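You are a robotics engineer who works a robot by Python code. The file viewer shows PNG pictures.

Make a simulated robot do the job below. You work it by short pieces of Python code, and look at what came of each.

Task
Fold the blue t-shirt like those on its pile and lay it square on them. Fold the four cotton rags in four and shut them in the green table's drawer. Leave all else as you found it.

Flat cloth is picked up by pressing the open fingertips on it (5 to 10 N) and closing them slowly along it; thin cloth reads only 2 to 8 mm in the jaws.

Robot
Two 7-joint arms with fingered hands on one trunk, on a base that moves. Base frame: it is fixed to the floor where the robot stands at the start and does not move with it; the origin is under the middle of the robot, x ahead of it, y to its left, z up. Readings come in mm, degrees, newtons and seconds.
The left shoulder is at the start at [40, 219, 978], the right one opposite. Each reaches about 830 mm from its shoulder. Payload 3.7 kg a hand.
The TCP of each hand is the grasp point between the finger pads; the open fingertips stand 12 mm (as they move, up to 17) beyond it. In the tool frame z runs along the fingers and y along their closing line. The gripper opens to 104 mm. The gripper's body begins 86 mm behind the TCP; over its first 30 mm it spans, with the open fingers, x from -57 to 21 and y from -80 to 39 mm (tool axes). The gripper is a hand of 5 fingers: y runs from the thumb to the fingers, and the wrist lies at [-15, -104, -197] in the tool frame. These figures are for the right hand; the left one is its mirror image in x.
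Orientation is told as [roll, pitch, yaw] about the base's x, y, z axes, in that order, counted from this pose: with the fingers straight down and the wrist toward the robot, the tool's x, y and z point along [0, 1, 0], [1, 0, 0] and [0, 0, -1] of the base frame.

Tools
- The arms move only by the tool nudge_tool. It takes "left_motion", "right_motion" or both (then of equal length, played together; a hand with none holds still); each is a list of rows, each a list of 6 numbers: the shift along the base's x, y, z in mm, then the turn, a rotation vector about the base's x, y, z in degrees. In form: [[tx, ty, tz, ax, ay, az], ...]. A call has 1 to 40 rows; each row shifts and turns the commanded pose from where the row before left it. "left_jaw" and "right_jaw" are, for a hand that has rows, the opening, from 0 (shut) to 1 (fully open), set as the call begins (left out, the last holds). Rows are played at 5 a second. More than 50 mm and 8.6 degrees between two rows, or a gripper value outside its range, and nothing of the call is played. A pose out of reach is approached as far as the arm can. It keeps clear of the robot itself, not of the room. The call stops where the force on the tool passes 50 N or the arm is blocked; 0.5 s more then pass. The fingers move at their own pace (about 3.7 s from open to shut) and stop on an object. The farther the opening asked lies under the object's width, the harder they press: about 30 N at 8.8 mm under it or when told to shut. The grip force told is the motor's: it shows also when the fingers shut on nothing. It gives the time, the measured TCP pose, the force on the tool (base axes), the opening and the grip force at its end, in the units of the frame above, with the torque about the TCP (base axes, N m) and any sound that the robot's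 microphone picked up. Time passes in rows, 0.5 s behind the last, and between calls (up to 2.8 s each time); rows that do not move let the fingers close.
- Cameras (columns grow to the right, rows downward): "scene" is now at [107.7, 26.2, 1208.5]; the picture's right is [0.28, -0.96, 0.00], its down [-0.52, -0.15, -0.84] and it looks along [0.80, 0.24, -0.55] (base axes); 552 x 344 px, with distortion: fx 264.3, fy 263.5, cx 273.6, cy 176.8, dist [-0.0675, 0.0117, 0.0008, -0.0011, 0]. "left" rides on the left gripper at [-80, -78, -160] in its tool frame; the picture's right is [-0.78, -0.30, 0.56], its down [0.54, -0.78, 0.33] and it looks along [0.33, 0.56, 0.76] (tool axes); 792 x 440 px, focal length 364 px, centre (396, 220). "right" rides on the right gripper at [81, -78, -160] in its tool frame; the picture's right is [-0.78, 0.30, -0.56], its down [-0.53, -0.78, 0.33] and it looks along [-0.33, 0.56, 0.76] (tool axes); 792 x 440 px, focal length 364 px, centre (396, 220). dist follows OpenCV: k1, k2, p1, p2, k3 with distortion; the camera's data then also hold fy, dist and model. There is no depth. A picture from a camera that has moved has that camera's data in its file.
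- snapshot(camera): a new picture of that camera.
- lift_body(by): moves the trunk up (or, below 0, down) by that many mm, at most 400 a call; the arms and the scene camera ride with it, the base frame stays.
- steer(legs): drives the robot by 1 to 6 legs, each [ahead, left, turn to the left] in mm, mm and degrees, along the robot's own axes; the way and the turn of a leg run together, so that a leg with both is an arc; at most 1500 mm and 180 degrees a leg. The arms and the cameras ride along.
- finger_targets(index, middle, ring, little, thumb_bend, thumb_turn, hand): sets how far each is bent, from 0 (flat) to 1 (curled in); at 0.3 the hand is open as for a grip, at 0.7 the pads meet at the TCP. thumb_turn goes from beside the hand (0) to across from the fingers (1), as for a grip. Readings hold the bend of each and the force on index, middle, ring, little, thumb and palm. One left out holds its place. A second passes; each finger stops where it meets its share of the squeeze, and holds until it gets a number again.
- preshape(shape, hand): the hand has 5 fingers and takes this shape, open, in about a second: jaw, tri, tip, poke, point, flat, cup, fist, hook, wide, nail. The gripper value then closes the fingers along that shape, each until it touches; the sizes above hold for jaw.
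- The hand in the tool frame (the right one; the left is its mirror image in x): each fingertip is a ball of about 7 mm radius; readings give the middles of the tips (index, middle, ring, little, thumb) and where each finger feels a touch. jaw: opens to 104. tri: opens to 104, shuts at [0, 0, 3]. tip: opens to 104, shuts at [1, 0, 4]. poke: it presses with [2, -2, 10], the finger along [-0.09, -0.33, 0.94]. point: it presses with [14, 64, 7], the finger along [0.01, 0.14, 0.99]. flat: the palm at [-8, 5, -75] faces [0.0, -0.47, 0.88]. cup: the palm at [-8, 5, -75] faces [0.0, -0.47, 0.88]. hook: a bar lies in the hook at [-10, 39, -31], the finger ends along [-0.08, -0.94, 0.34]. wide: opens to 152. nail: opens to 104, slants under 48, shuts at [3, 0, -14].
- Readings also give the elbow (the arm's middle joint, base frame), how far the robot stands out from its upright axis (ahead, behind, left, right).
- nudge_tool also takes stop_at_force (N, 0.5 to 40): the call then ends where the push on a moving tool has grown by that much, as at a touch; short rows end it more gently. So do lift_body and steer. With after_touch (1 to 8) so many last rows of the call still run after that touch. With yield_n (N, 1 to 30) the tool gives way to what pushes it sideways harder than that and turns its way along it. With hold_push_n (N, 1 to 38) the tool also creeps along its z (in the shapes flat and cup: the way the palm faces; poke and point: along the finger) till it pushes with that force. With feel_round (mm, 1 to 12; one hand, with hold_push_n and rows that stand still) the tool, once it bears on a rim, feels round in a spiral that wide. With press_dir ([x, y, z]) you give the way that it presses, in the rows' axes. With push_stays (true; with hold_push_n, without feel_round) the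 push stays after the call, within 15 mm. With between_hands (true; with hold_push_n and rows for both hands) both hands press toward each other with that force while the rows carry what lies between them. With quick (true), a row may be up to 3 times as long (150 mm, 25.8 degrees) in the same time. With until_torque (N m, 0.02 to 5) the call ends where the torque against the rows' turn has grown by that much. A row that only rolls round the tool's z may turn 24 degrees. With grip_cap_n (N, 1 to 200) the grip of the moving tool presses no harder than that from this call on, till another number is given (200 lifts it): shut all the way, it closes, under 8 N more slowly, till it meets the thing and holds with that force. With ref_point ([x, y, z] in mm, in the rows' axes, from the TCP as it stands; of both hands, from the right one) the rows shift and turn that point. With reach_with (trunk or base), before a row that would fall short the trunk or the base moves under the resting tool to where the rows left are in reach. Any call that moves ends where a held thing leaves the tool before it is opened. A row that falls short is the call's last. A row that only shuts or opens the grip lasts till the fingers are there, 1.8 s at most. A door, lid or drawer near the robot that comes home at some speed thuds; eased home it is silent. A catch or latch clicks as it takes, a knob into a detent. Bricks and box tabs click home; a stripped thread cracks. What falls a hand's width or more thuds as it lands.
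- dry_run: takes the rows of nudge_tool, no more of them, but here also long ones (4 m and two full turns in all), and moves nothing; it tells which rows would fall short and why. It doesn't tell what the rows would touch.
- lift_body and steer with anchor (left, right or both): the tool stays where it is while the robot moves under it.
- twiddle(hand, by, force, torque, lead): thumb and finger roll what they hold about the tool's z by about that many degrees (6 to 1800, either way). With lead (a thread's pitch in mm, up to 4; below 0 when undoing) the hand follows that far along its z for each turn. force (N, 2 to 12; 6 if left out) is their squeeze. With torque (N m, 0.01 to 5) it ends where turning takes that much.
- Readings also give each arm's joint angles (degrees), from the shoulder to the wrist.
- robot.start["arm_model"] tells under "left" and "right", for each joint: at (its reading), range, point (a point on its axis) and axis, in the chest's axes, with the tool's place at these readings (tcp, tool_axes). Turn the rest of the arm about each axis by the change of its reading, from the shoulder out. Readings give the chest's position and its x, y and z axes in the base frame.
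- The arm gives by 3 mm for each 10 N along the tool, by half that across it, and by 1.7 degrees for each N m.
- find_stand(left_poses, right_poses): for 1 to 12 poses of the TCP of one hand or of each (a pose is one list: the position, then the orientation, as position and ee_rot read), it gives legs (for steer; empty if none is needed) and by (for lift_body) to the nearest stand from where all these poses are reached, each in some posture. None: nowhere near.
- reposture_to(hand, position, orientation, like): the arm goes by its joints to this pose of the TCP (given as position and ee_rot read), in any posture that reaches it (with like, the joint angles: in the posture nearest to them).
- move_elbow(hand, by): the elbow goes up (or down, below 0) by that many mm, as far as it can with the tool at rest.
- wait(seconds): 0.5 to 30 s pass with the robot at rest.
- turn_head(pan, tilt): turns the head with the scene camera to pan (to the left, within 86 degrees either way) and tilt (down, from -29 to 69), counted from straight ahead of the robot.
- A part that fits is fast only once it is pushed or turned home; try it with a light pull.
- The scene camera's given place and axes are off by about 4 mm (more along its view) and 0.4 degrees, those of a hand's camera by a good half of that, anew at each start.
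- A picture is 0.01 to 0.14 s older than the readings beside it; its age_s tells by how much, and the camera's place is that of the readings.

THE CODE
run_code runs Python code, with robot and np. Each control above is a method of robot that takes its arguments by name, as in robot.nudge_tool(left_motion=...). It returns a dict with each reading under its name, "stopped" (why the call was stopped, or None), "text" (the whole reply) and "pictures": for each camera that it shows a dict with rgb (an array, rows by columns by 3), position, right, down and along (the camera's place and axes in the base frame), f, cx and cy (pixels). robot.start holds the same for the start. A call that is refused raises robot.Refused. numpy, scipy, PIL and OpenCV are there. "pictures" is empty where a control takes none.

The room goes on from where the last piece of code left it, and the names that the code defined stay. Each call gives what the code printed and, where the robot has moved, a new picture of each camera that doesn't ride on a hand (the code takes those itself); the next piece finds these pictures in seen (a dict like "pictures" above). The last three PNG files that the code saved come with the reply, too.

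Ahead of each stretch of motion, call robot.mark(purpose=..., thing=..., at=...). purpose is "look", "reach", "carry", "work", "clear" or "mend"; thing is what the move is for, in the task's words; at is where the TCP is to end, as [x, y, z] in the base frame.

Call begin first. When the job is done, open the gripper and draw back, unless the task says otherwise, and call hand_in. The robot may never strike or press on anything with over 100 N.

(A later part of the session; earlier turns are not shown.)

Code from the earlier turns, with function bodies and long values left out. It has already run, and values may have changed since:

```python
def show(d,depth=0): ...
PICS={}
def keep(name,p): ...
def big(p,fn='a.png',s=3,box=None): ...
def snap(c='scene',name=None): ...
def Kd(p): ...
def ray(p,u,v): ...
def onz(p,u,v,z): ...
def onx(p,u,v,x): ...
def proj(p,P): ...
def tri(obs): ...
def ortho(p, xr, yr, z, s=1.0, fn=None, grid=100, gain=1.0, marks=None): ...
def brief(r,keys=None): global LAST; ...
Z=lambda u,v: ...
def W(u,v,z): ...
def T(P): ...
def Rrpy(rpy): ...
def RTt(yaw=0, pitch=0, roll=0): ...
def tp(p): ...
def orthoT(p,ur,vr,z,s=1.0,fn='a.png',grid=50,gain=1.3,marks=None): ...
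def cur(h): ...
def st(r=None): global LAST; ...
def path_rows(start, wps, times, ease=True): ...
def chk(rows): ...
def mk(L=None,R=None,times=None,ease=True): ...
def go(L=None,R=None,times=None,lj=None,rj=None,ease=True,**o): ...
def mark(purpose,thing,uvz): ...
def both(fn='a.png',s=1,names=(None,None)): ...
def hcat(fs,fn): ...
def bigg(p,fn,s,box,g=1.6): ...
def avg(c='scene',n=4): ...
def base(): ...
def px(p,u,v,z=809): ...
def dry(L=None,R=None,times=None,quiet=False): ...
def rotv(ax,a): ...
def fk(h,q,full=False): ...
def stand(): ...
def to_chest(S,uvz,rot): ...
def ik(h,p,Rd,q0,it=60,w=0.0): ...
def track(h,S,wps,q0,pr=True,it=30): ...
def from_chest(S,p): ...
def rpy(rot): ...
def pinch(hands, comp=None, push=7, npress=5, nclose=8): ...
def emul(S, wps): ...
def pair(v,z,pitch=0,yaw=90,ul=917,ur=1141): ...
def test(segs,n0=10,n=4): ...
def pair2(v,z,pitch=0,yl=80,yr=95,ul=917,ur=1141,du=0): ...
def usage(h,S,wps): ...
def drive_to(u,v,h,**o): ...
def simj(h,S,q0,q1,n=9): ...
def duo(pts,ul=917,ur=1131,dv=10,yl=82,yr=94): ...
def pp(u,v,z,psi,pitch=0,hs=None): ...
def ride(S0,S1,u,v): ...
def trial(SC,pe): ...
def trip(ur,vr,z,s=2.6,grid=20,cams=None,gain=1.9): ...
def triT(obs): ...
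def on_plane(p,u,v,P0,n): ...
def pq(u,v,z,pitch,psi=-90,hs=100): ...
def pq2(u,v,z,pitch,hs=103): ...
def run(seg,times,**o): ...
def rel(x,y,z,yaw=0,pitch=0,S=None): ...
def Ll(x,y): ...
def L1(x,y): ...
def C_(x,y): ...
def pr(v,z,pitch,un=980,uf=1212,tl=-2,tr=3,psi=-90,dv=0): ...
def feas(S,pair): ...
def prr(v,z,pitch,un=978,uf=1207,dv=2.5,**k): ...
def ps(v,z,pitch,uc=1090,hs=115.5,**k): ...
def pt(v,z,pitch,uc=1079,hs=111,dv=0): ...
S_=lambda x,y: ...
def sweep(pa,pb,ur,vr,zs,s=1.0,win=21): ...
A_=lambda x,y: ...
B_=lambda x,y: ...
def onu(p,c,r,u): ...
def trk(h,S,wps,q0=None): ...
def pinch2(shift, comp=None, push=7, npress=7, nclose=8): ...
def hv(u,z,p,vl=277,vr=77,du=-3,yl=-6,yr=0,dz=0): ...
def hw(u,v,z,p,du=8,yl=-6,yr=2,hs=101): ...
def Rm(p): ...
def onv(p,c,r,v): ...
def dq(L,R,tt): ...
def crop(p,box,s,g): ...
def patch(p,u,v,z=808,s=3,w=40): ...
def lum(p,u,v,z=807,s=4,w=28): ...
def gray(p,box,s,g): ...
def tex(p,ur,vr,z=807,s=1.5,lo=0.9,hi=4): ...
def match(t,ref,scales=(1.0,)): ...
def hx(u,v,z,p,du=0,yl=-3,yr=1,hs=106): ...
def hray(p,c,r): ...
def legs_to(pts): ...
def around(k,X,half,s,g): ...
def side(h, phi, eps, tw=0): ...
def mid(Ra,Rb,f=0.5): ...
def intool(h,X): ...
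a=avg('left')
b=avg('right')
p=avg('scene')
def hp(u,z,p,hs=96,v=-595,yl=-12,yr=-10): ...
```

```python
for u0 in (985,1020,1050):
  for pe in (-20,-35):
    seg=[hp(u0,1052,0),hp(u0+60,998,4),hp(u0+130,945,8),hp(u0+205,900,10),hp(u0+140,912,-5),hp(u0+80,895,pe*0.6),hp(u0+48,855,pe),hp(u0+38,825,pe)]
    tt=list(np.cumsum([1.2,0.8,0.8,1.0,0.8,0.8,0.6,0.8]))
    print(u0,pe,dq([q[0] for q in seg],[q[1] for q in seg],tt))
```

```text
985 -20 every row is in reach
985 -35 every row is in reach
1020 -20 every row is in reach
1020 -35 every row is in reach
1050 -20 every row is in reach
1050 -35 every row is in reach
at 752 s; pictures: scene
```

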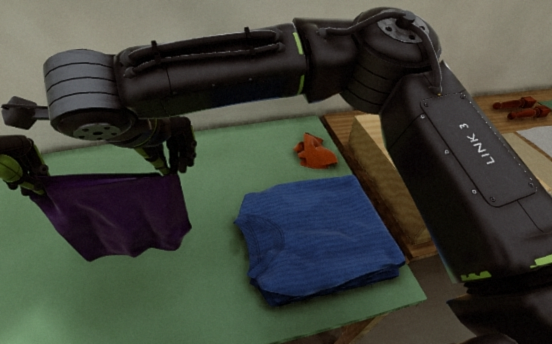

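```python
def hp(u,z,p,hs=96,v=-590,yl=-13,yr=-11): return hw(u,v,z,p,du=0,yl=yl,yr=yr,hs=hs)
u0=965
mark('work','purple cotton rag',(u0+210,-590,900))
r=robot.turn_head(pan=14,tilt=50); st(r)
seg=[hp(u0+20,1075,0),hp(u0,1050,0),hp(u0+12,1034,1),hp(u0+65,992,4),hp(u0+135,942,8),hp(u0+210,900,8)]
tt=[6,10,13,17,22,28]
r=run(seg,tt)
p=snap('scene'); bigg(p,'s.png',2,(0,0,552,344),1.3)
both('a.png',1)
```

```text
t=752.9 stopped=None base(u,v,h)=[ 653. -783.],0.7 chestz=1199.8
  left: [1097.9 -495.8 1099.3] rot [ -0.1  -0.2 -13. ] F [0.7, -11.5, -1.6] w 0.0 g 30.1 ff [0.1, 0.0, 0.0, 0.0, 0.0, 0.0] elbow [ 787. -265. 1231.]
  right: [1098.1 -693.6 1101.6] rot [  0.7   0.1 -12.1] F [-0.1, 11.8, 1.4] w 0.0 g 30.2 ff [0.2, 0.1, 0.0, 0.1, 0.0, 0.0] elbow [ 996. -986. 1297.]
{'left_motion': (26.3, 0.8), 'right_motion': (26.5, 0.8)} left hand would fall short: row 8, 9 (row 8: joint 4 at its end (1 is at the shoulder); short by 4.0 mm and 0.0 degrees; another posture of the arm reaches the last pose; with reach_with the robot looks for a place from which the rows are in reach)
Traceback (most recent call last):
  File "code228", line 7, in <module>
    r=run(seg,tt)
  File "code74", line 5, in run
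    assert 'every row is in reach' in d['text']
           ^^^^^^^^^^^^^^^^^^^^^^^^^^^^^^^^^^^^
AssertionError
at 753 s; pictures: scene
```

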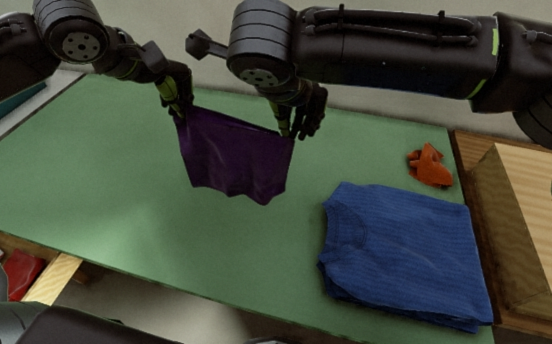

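```python
u0=982
mark('work','purple cotton rag',(u0+205,-590,900))
seg=[hp(u0+20,1075,2),hp(u0,1050,3),hp(u0+12,1034,3),hp(u0+65,992,5),hp(u0+135,942,8),hp(u0+205,900,8)]
tt=[6,10,13,17,22,28]
r=run(seg,tt)
p=snap('scene'); bigg(p,'s.png',2,(0,0,552,344),1.3)
both('a.png',1)
```

```text
{'left_motion': (22.0, 0.6), 'right_motion': (22.2, 0.6)} every row is in reach
t=759.0 stopped=None base(u,v,h)=[ 653. -783.],0.7 chestz=1199.6
  left: [1187.4 -492.3  900.6] rot [  0.    8.4 -12.6] F [0.7, -5.8, -1.3] w 0.0 g 30.6 ff [0.1, 0.1, 0.0, 0.0, 0.0, 0.0] elbow [ 877. -310. 1190.]
  right: [1187.1 -687.8  899.7] rot [ -0.3   8.1 -11. ] F [0.5, 5.3, 0.8] w 0.0 g 30.0 ff [0.1, 0.0, 0.1, 0.0, 0.1, 0.1] elbow [1004. -962. 1149.]
  >> left joints allow a turn about the tool's z of: [100.0, -150.0]
  >> right joints allow a turn about the tool's z of: [40.0, -110.0]
at 760 s; pictures: scene, s.png, a.png
```

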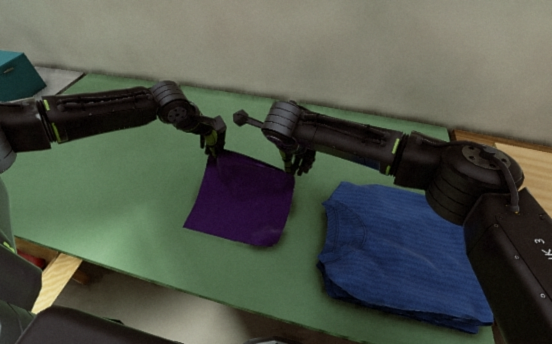

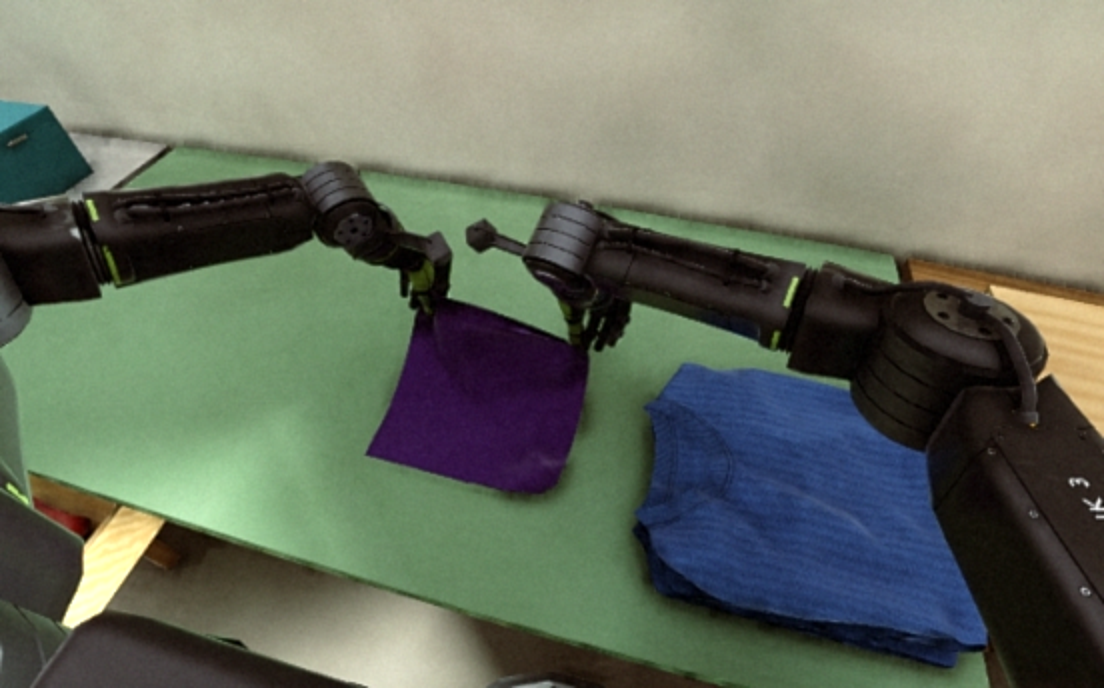

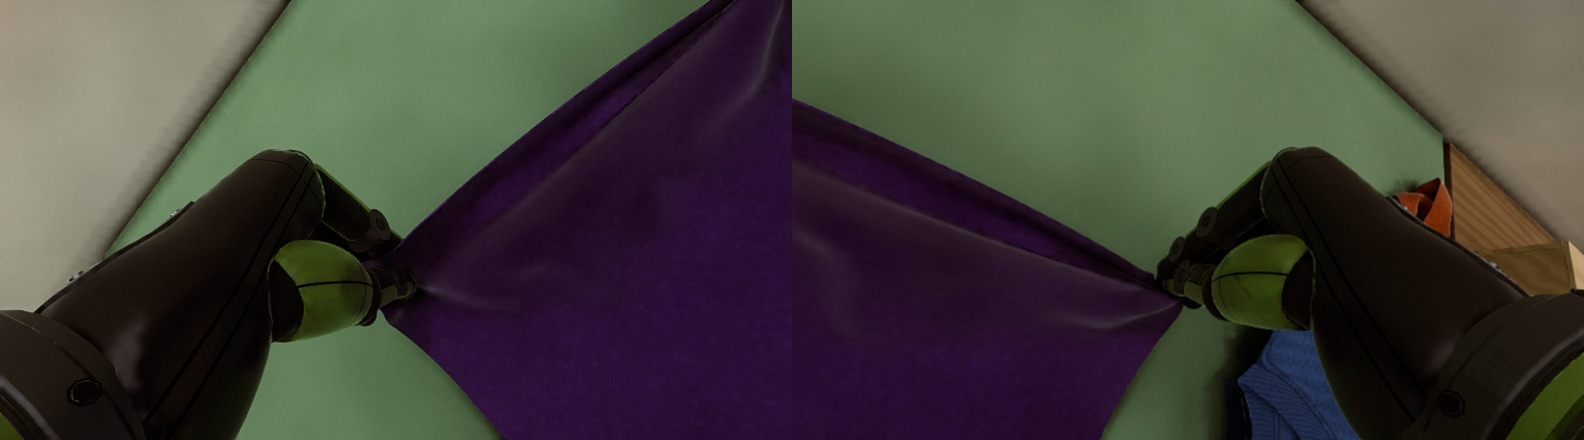

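```python
p=avg('scene',6); PICS['pu1']=p
bigg(p,'s.png',8,(170,135,330,260),2.2)
orthoT(p,(940,1260),(-800,-400),808,3,'a.png',grid=20,gain=2.0)
```

```text
at 763 s; pictures: s.png, a.png
```

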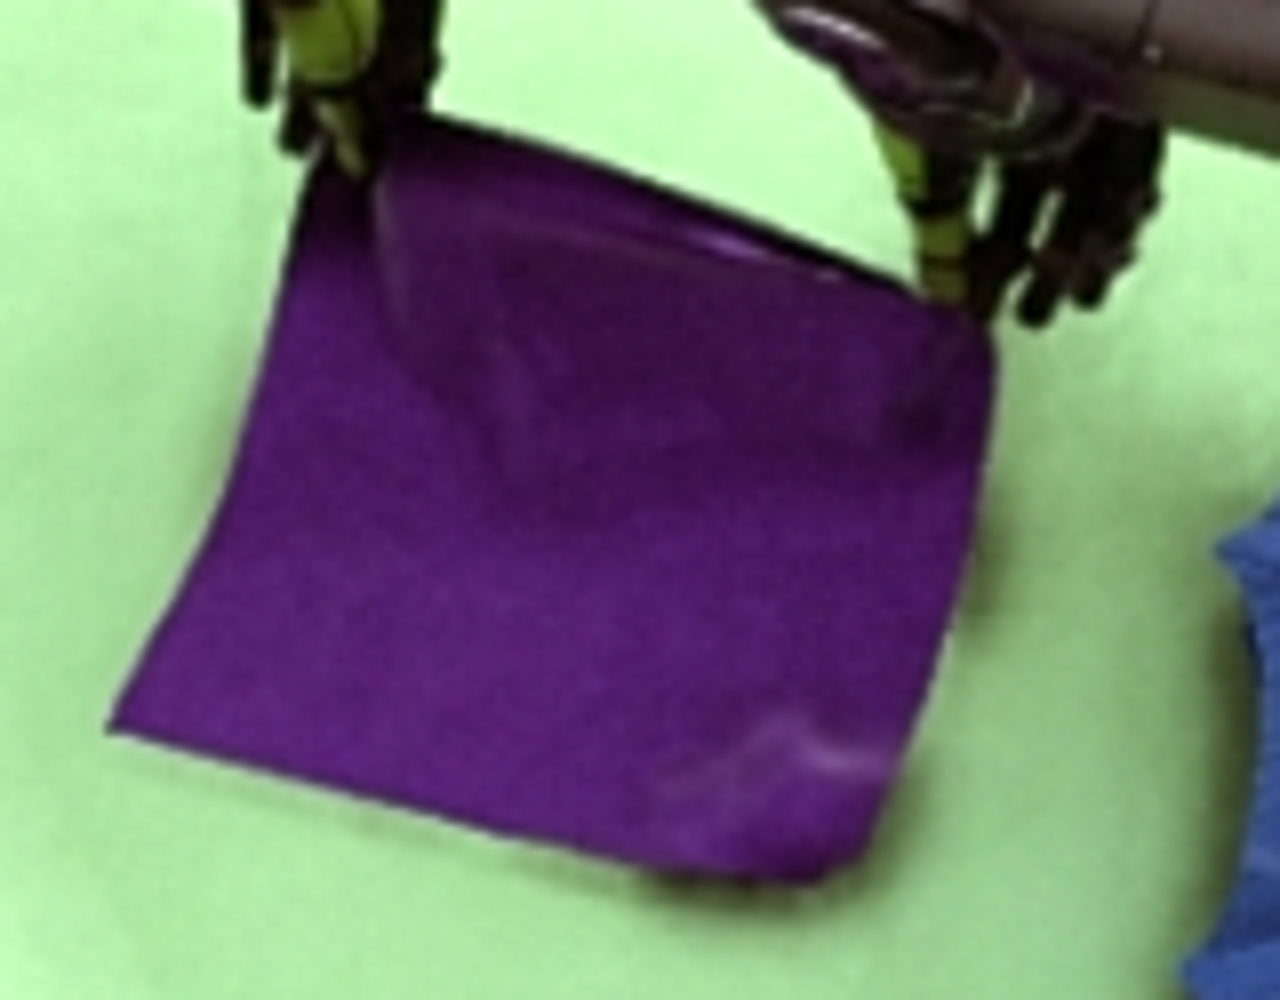

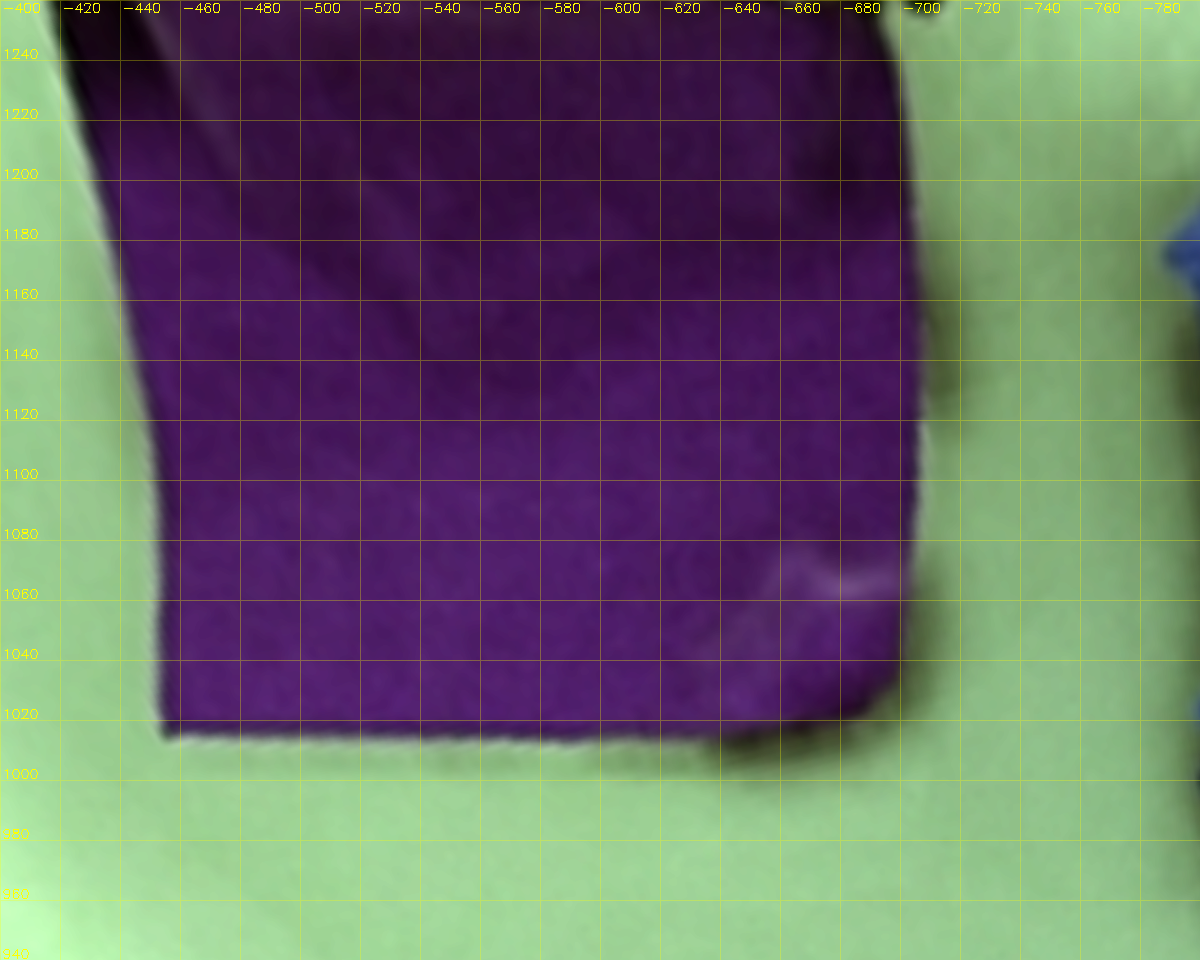

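```python
mark('work','purple cotton rag',(1262,-582,885))
seg=[hp(1262,885,6,hs=94,v=-582)]
r=run(seg,[9])
p=avg('scene',4); PICS['pu2']=p
bigg(p,'s.png',8,(170,125,330,250),2.2)
orthoT(p,(1000,1320),(-800,-400),808,3,'a.png',grid=20,gain=2.0)
```

```text
{'left_motion': (10.6, 0.3), 'right_motion': (10.7, 0.3)} every row is in reach
t=765.8 stopped=None base(u,v,h)=[ 653. -783.],0.7 chestz=1199.6
  left: [1263.5 -486.2  884.5] rot [  0.1   5.9 -12.6] F [0.2, -2.7, 0.0] w 0.0 g 29.9 ff [0.1, 0.0, 0.1, 0.0, 0.0, 0.0] elbow [ 919. -348. 1171.]
  right: [1263.3 -677.9  884. ] rot [ -0.1   6.1 -11. ] F [0.4, 2.1, 0.4] w 0.0 g 29.6 ff [0.0, 0.0, 0.1, 0.0, 0.0, 0.0] elbow [ 988. -900. 1139.]
  >> left joints allow a turn about the tool's z of: [50.0, -110.0]
  >> right joints allow a turn about the tool's z of: [10.0, -70.0]
at 766 s; pictures: scene, s.png, a.png
```

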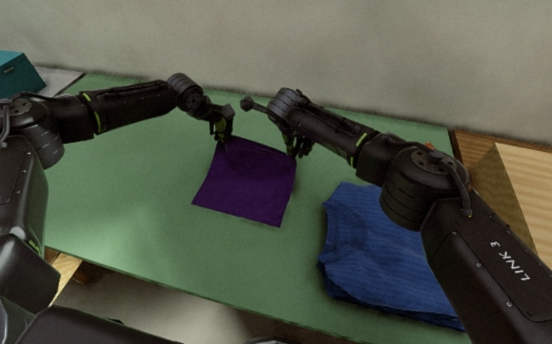

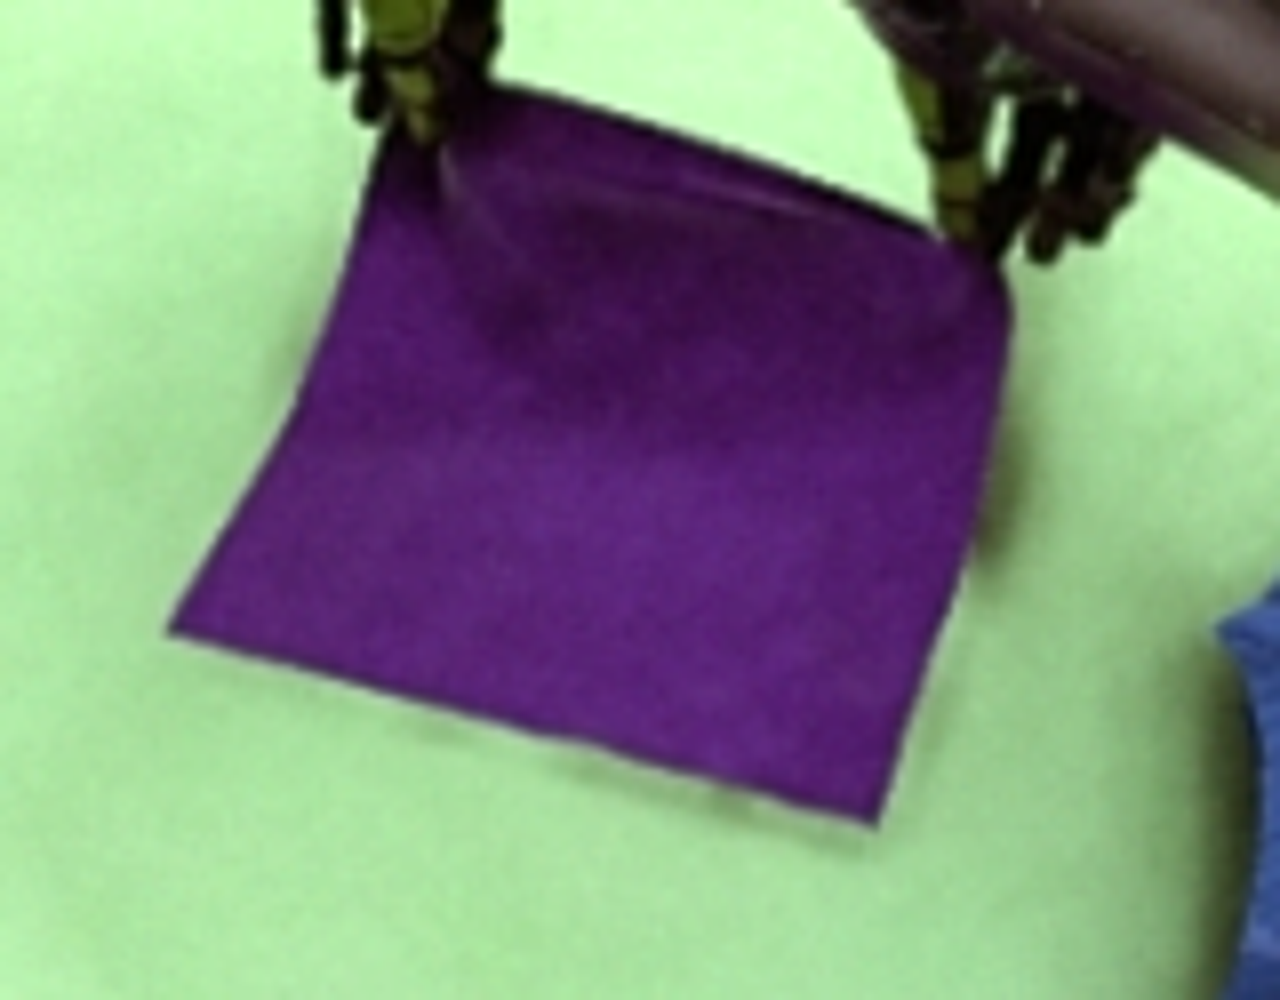

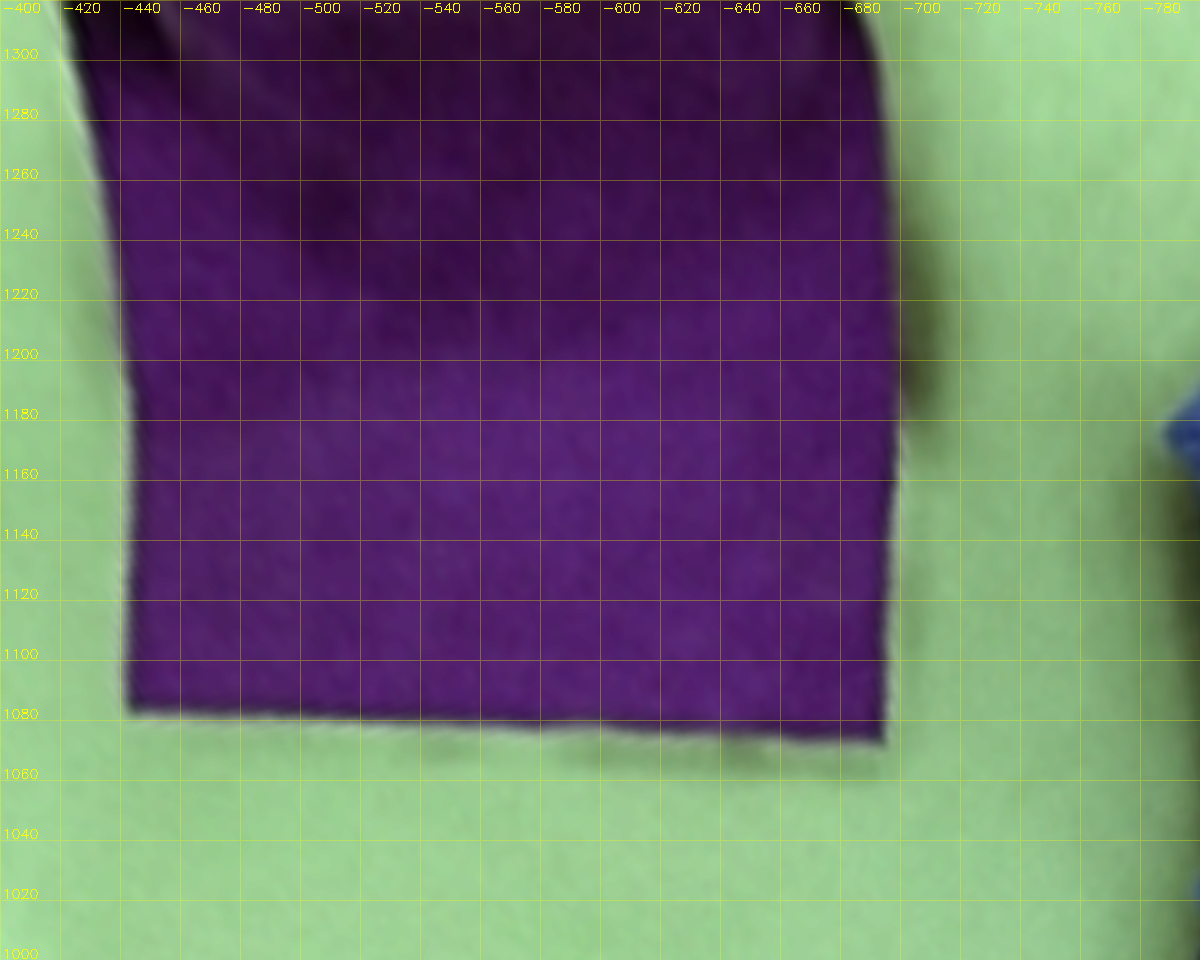

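```python
def pr(ul,vl,ur,vr,z,p,yl=-13,yr=-11): return (((ul,vl,z),RTt(yl,p)),((ur,vr,z),RTt(yr,p)))
mark('work','purple cotton rag',(1107,-577,830))
seg=[pr(1218,-486,1213,-675,894,-4),pr(1172,-484,1162,-673,888,-16),pr(1137,-483,1123,-672,864,-26),pr(1117,-482,1101,-671,832,-30)]
r=run(seg,[5,9,13,18])
p=avg('scene',4); PICS['pu3']=p
bigg(p,'s.png',8,(170,135,330,260),2.2)
both('b.png',1,('pu3l','pu3r'))
trip((1040,1260),(-740,-400),812,s=2.0,cams=[p,PICS['pu3l'],PICS['pu3r']])
```

```text
{'left_motion': (12.2, 3.0), 'right_motion': (13.5, 3.0)} every row is in reach
t=771.0 stopped=None base(u,v,h)=[ 653. -783.],0.7 chestz=1198.6
  left: [1116.4 -481.4  832.2] rot [  0.2 -29.9 -13.1] F [0.0, -0.1, -0.4] w 0.0 g 30.0 ff [0.0, 0.1, 0.0, 0.0, 0.0, 0.0] elbow [ 751. -266. 1116.]
  right: [1100.5 -671.1  833.1] rot [ -0.1 -30.1 -11. ] F [-0.4, 0.9, -0.5] w 0.0 g 29.9 ff [0.0, 0.0, 0.0, 0.1, 0.0, 0.0] elbow [ 925. -942.  990.]
  >> left joints allow a turn about the tool's z of: [20.0, -150.0]
  >> right joints allow a turn about the tool's z of: [20.0, -120.0]
at 771 s; pictures: scene, s.png, b.png
```

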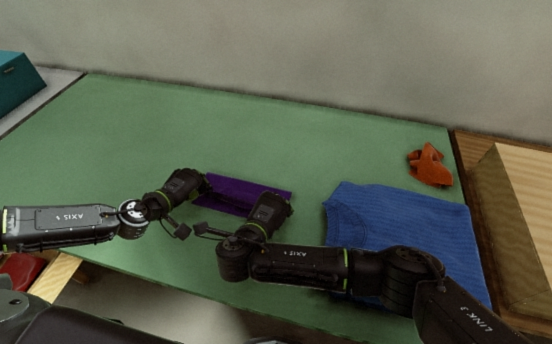

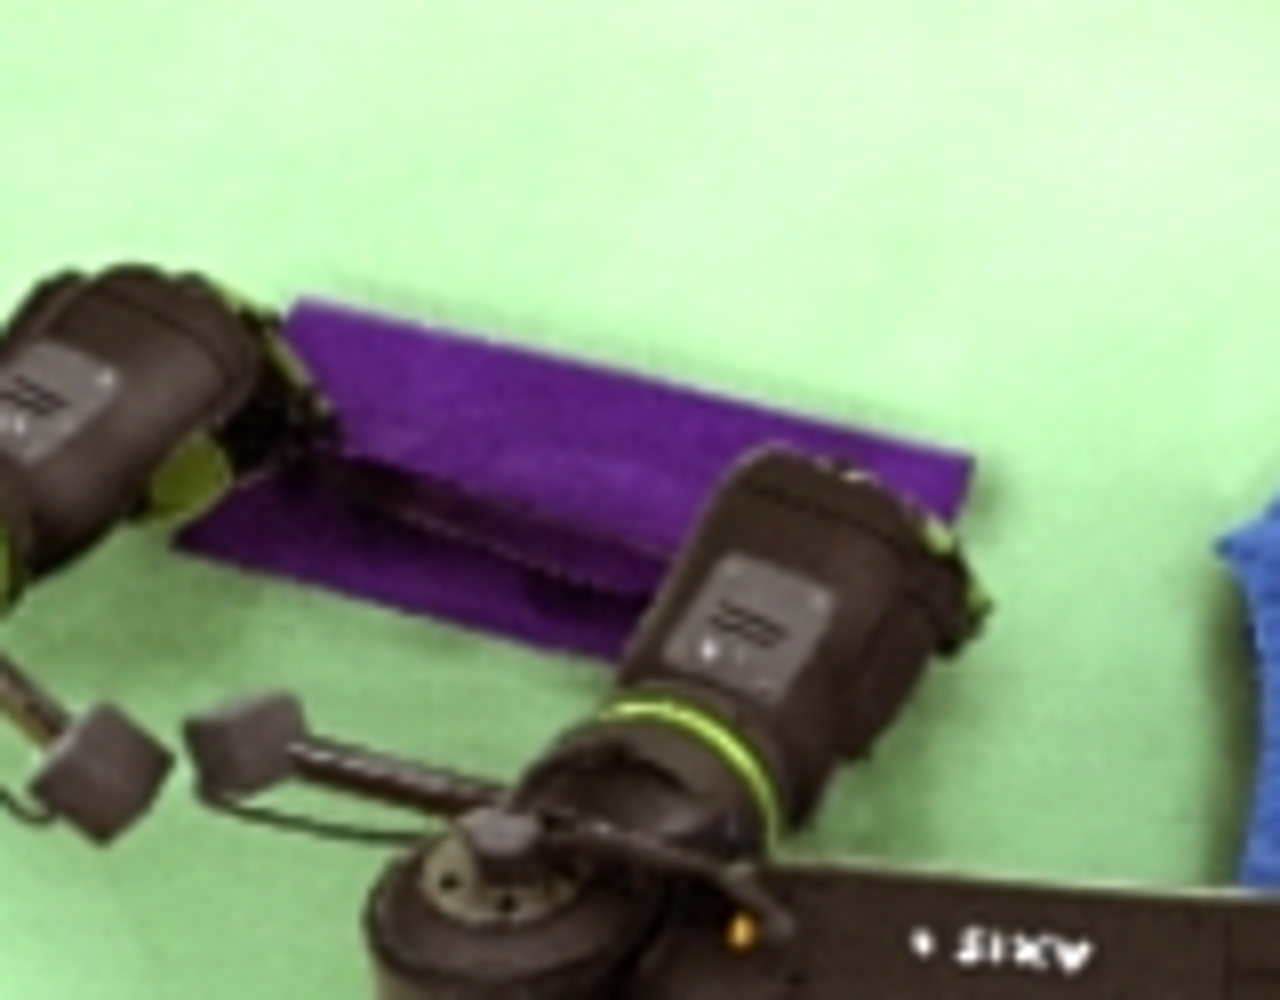

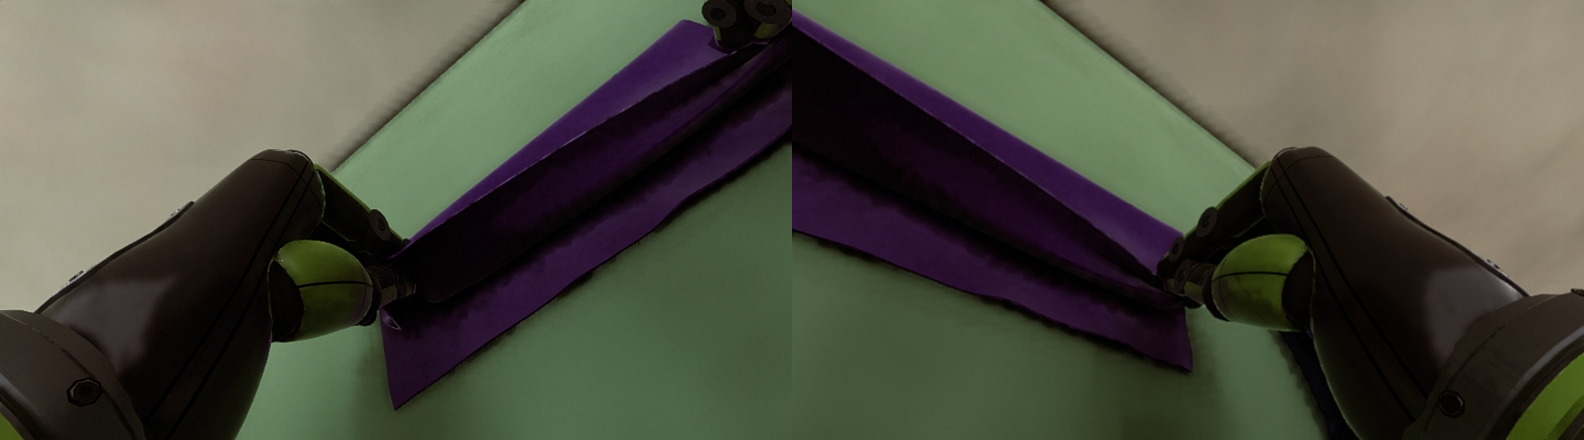

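```python
a=avg('left'); b=avg('right')
bigg(a,'a.png',3,(330,0,792,420),2.6)
bigg(b,'b.png',3,(0,0,460,400),2.6)
orthoT(p,(1040,1260),(-740,-400),812,3,'s.png',grid=20,gain=2.0)
```

```text
at 771 s; pictures: a.png, b.png, s.png
```

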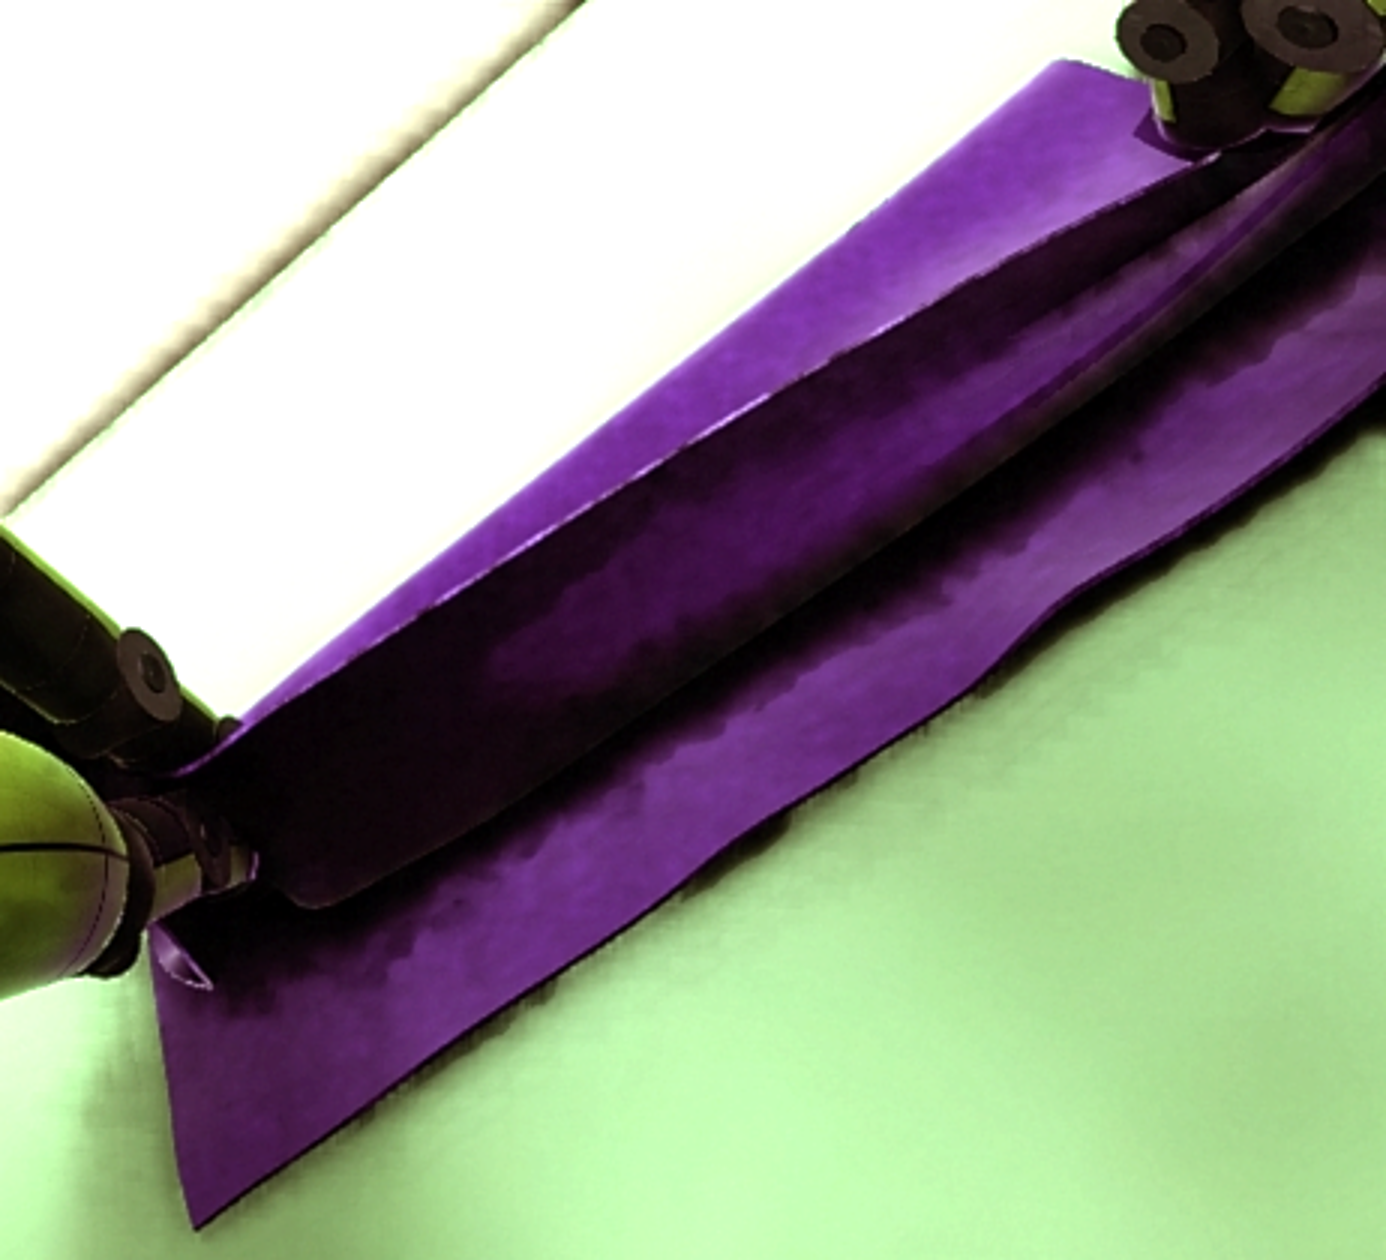

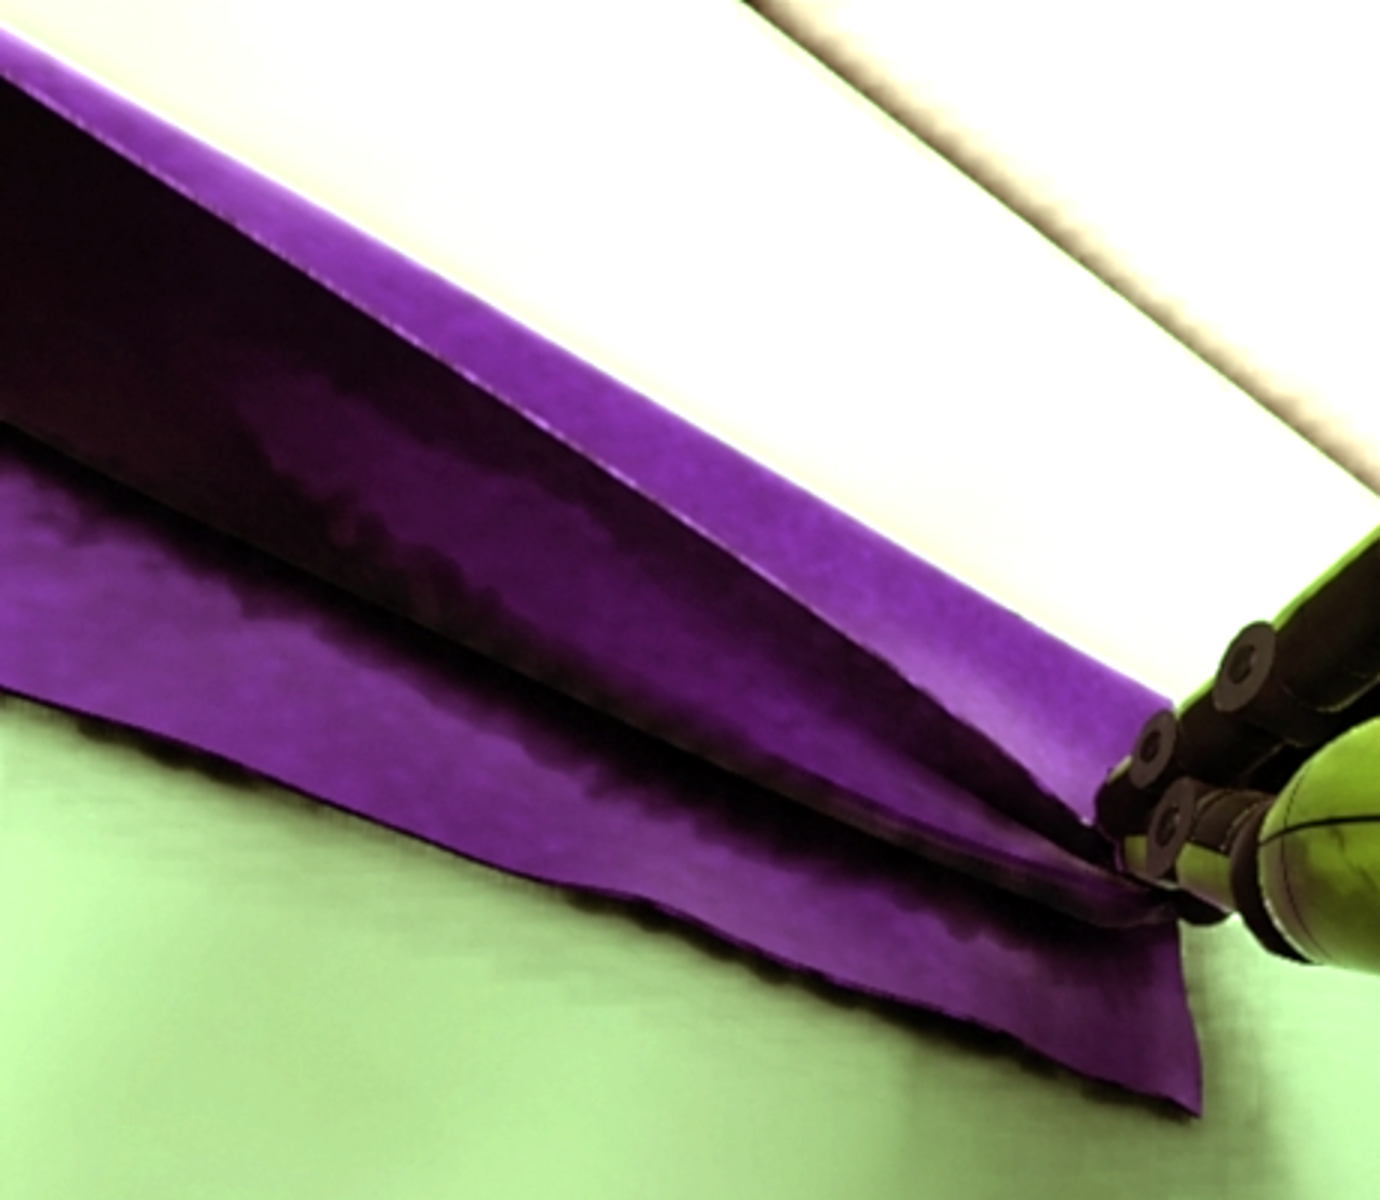

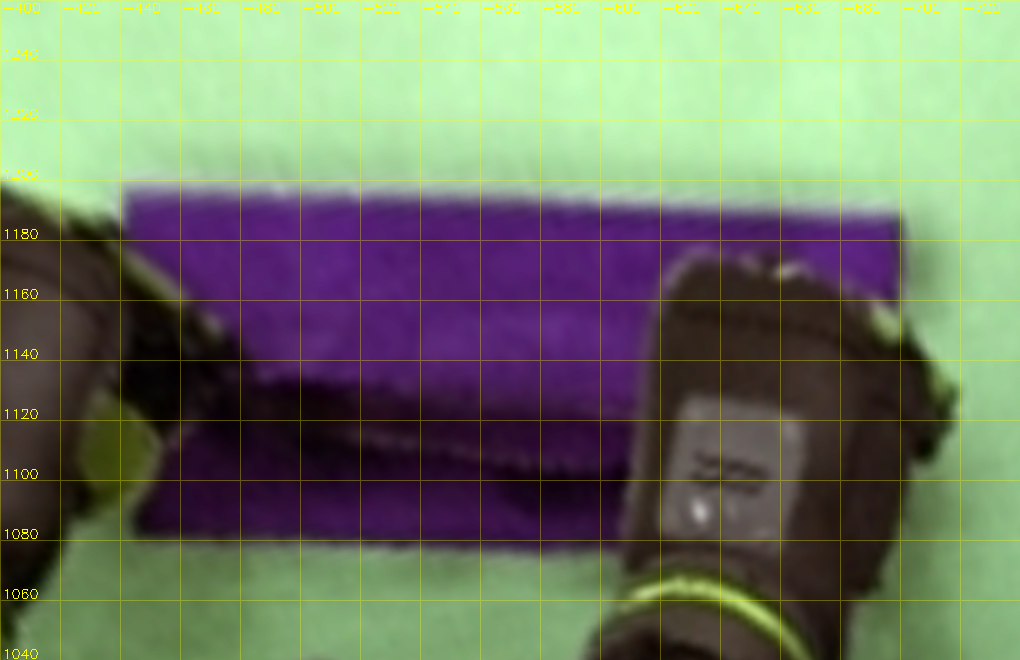

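```python
mark('clear','purple cotton rag',(1050,-577,960))
L=[((1116,-481,832),RTt(-13,-30)),((1092,-478,833),RTt(-13,-30)),((1068,-470,850),RTt(-13,-26)),((1060,-430,920),RTt(-16,-15)),((1050,-380,1000),RTt(-20,-5))]
R=[((1100,-671,832),RTt(-11,-30)),((1077,-672,833),RTt(-11,-30)),((1054,-676,850),RTt(-9,-26)),((1060,-695,930),RTt(0,-15)),((1100,-790,1020),RTt(15,-5))]
tt=[5,9,12,16,22]
print(dq(L,R,tt))
assert 'every row' in dq(L,R,tt)
r=go(L,R,tt,lj=0.35,rj=0.35)
p=avg('scene',4); PICS['pu4']=p
bigg(p,'s.png',8,(170,135,330,260),2.2)
both('b.png',1,('pu4l','pu4r'))
orthoT(p,(1040,1260),(-740,-400),812,3,'a.png',grid=20,gain=2.0)
```

```text
every row is in reach
t=777.0 stopped=None base(u,v,h)=[ 653. -783.],0.7 chestz=1198.8
  left: [1050.5 -379.8  999.9] rot [ -0.3  -5.2 -19.9] F [0.1, 0.3, -0.4] w 36.4 g 0.1 ff [0.0, 0.0, 0.1, 0.1, 0.0, 0.0] elbow [ 662. -254. 1252.]
  right: [1100.4 -789.1 1020.4] rot [-0.1 -5.2 15. ] F [0.3, 0.6, 0.0] w 36.0 g 0.1 ff [0.0, 0.1, 0.1, 0.0, 0.1, 0.0] elbow [  967. -1090.  1059.]
  >> left joints allow a turn about the tool's z of: [180.0, -100.0]
  >> right joints allow a turn about the tool's z of: [100.0, -230.0]
at 777 s; pictures: scene, s.png, b.png, a.png
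```

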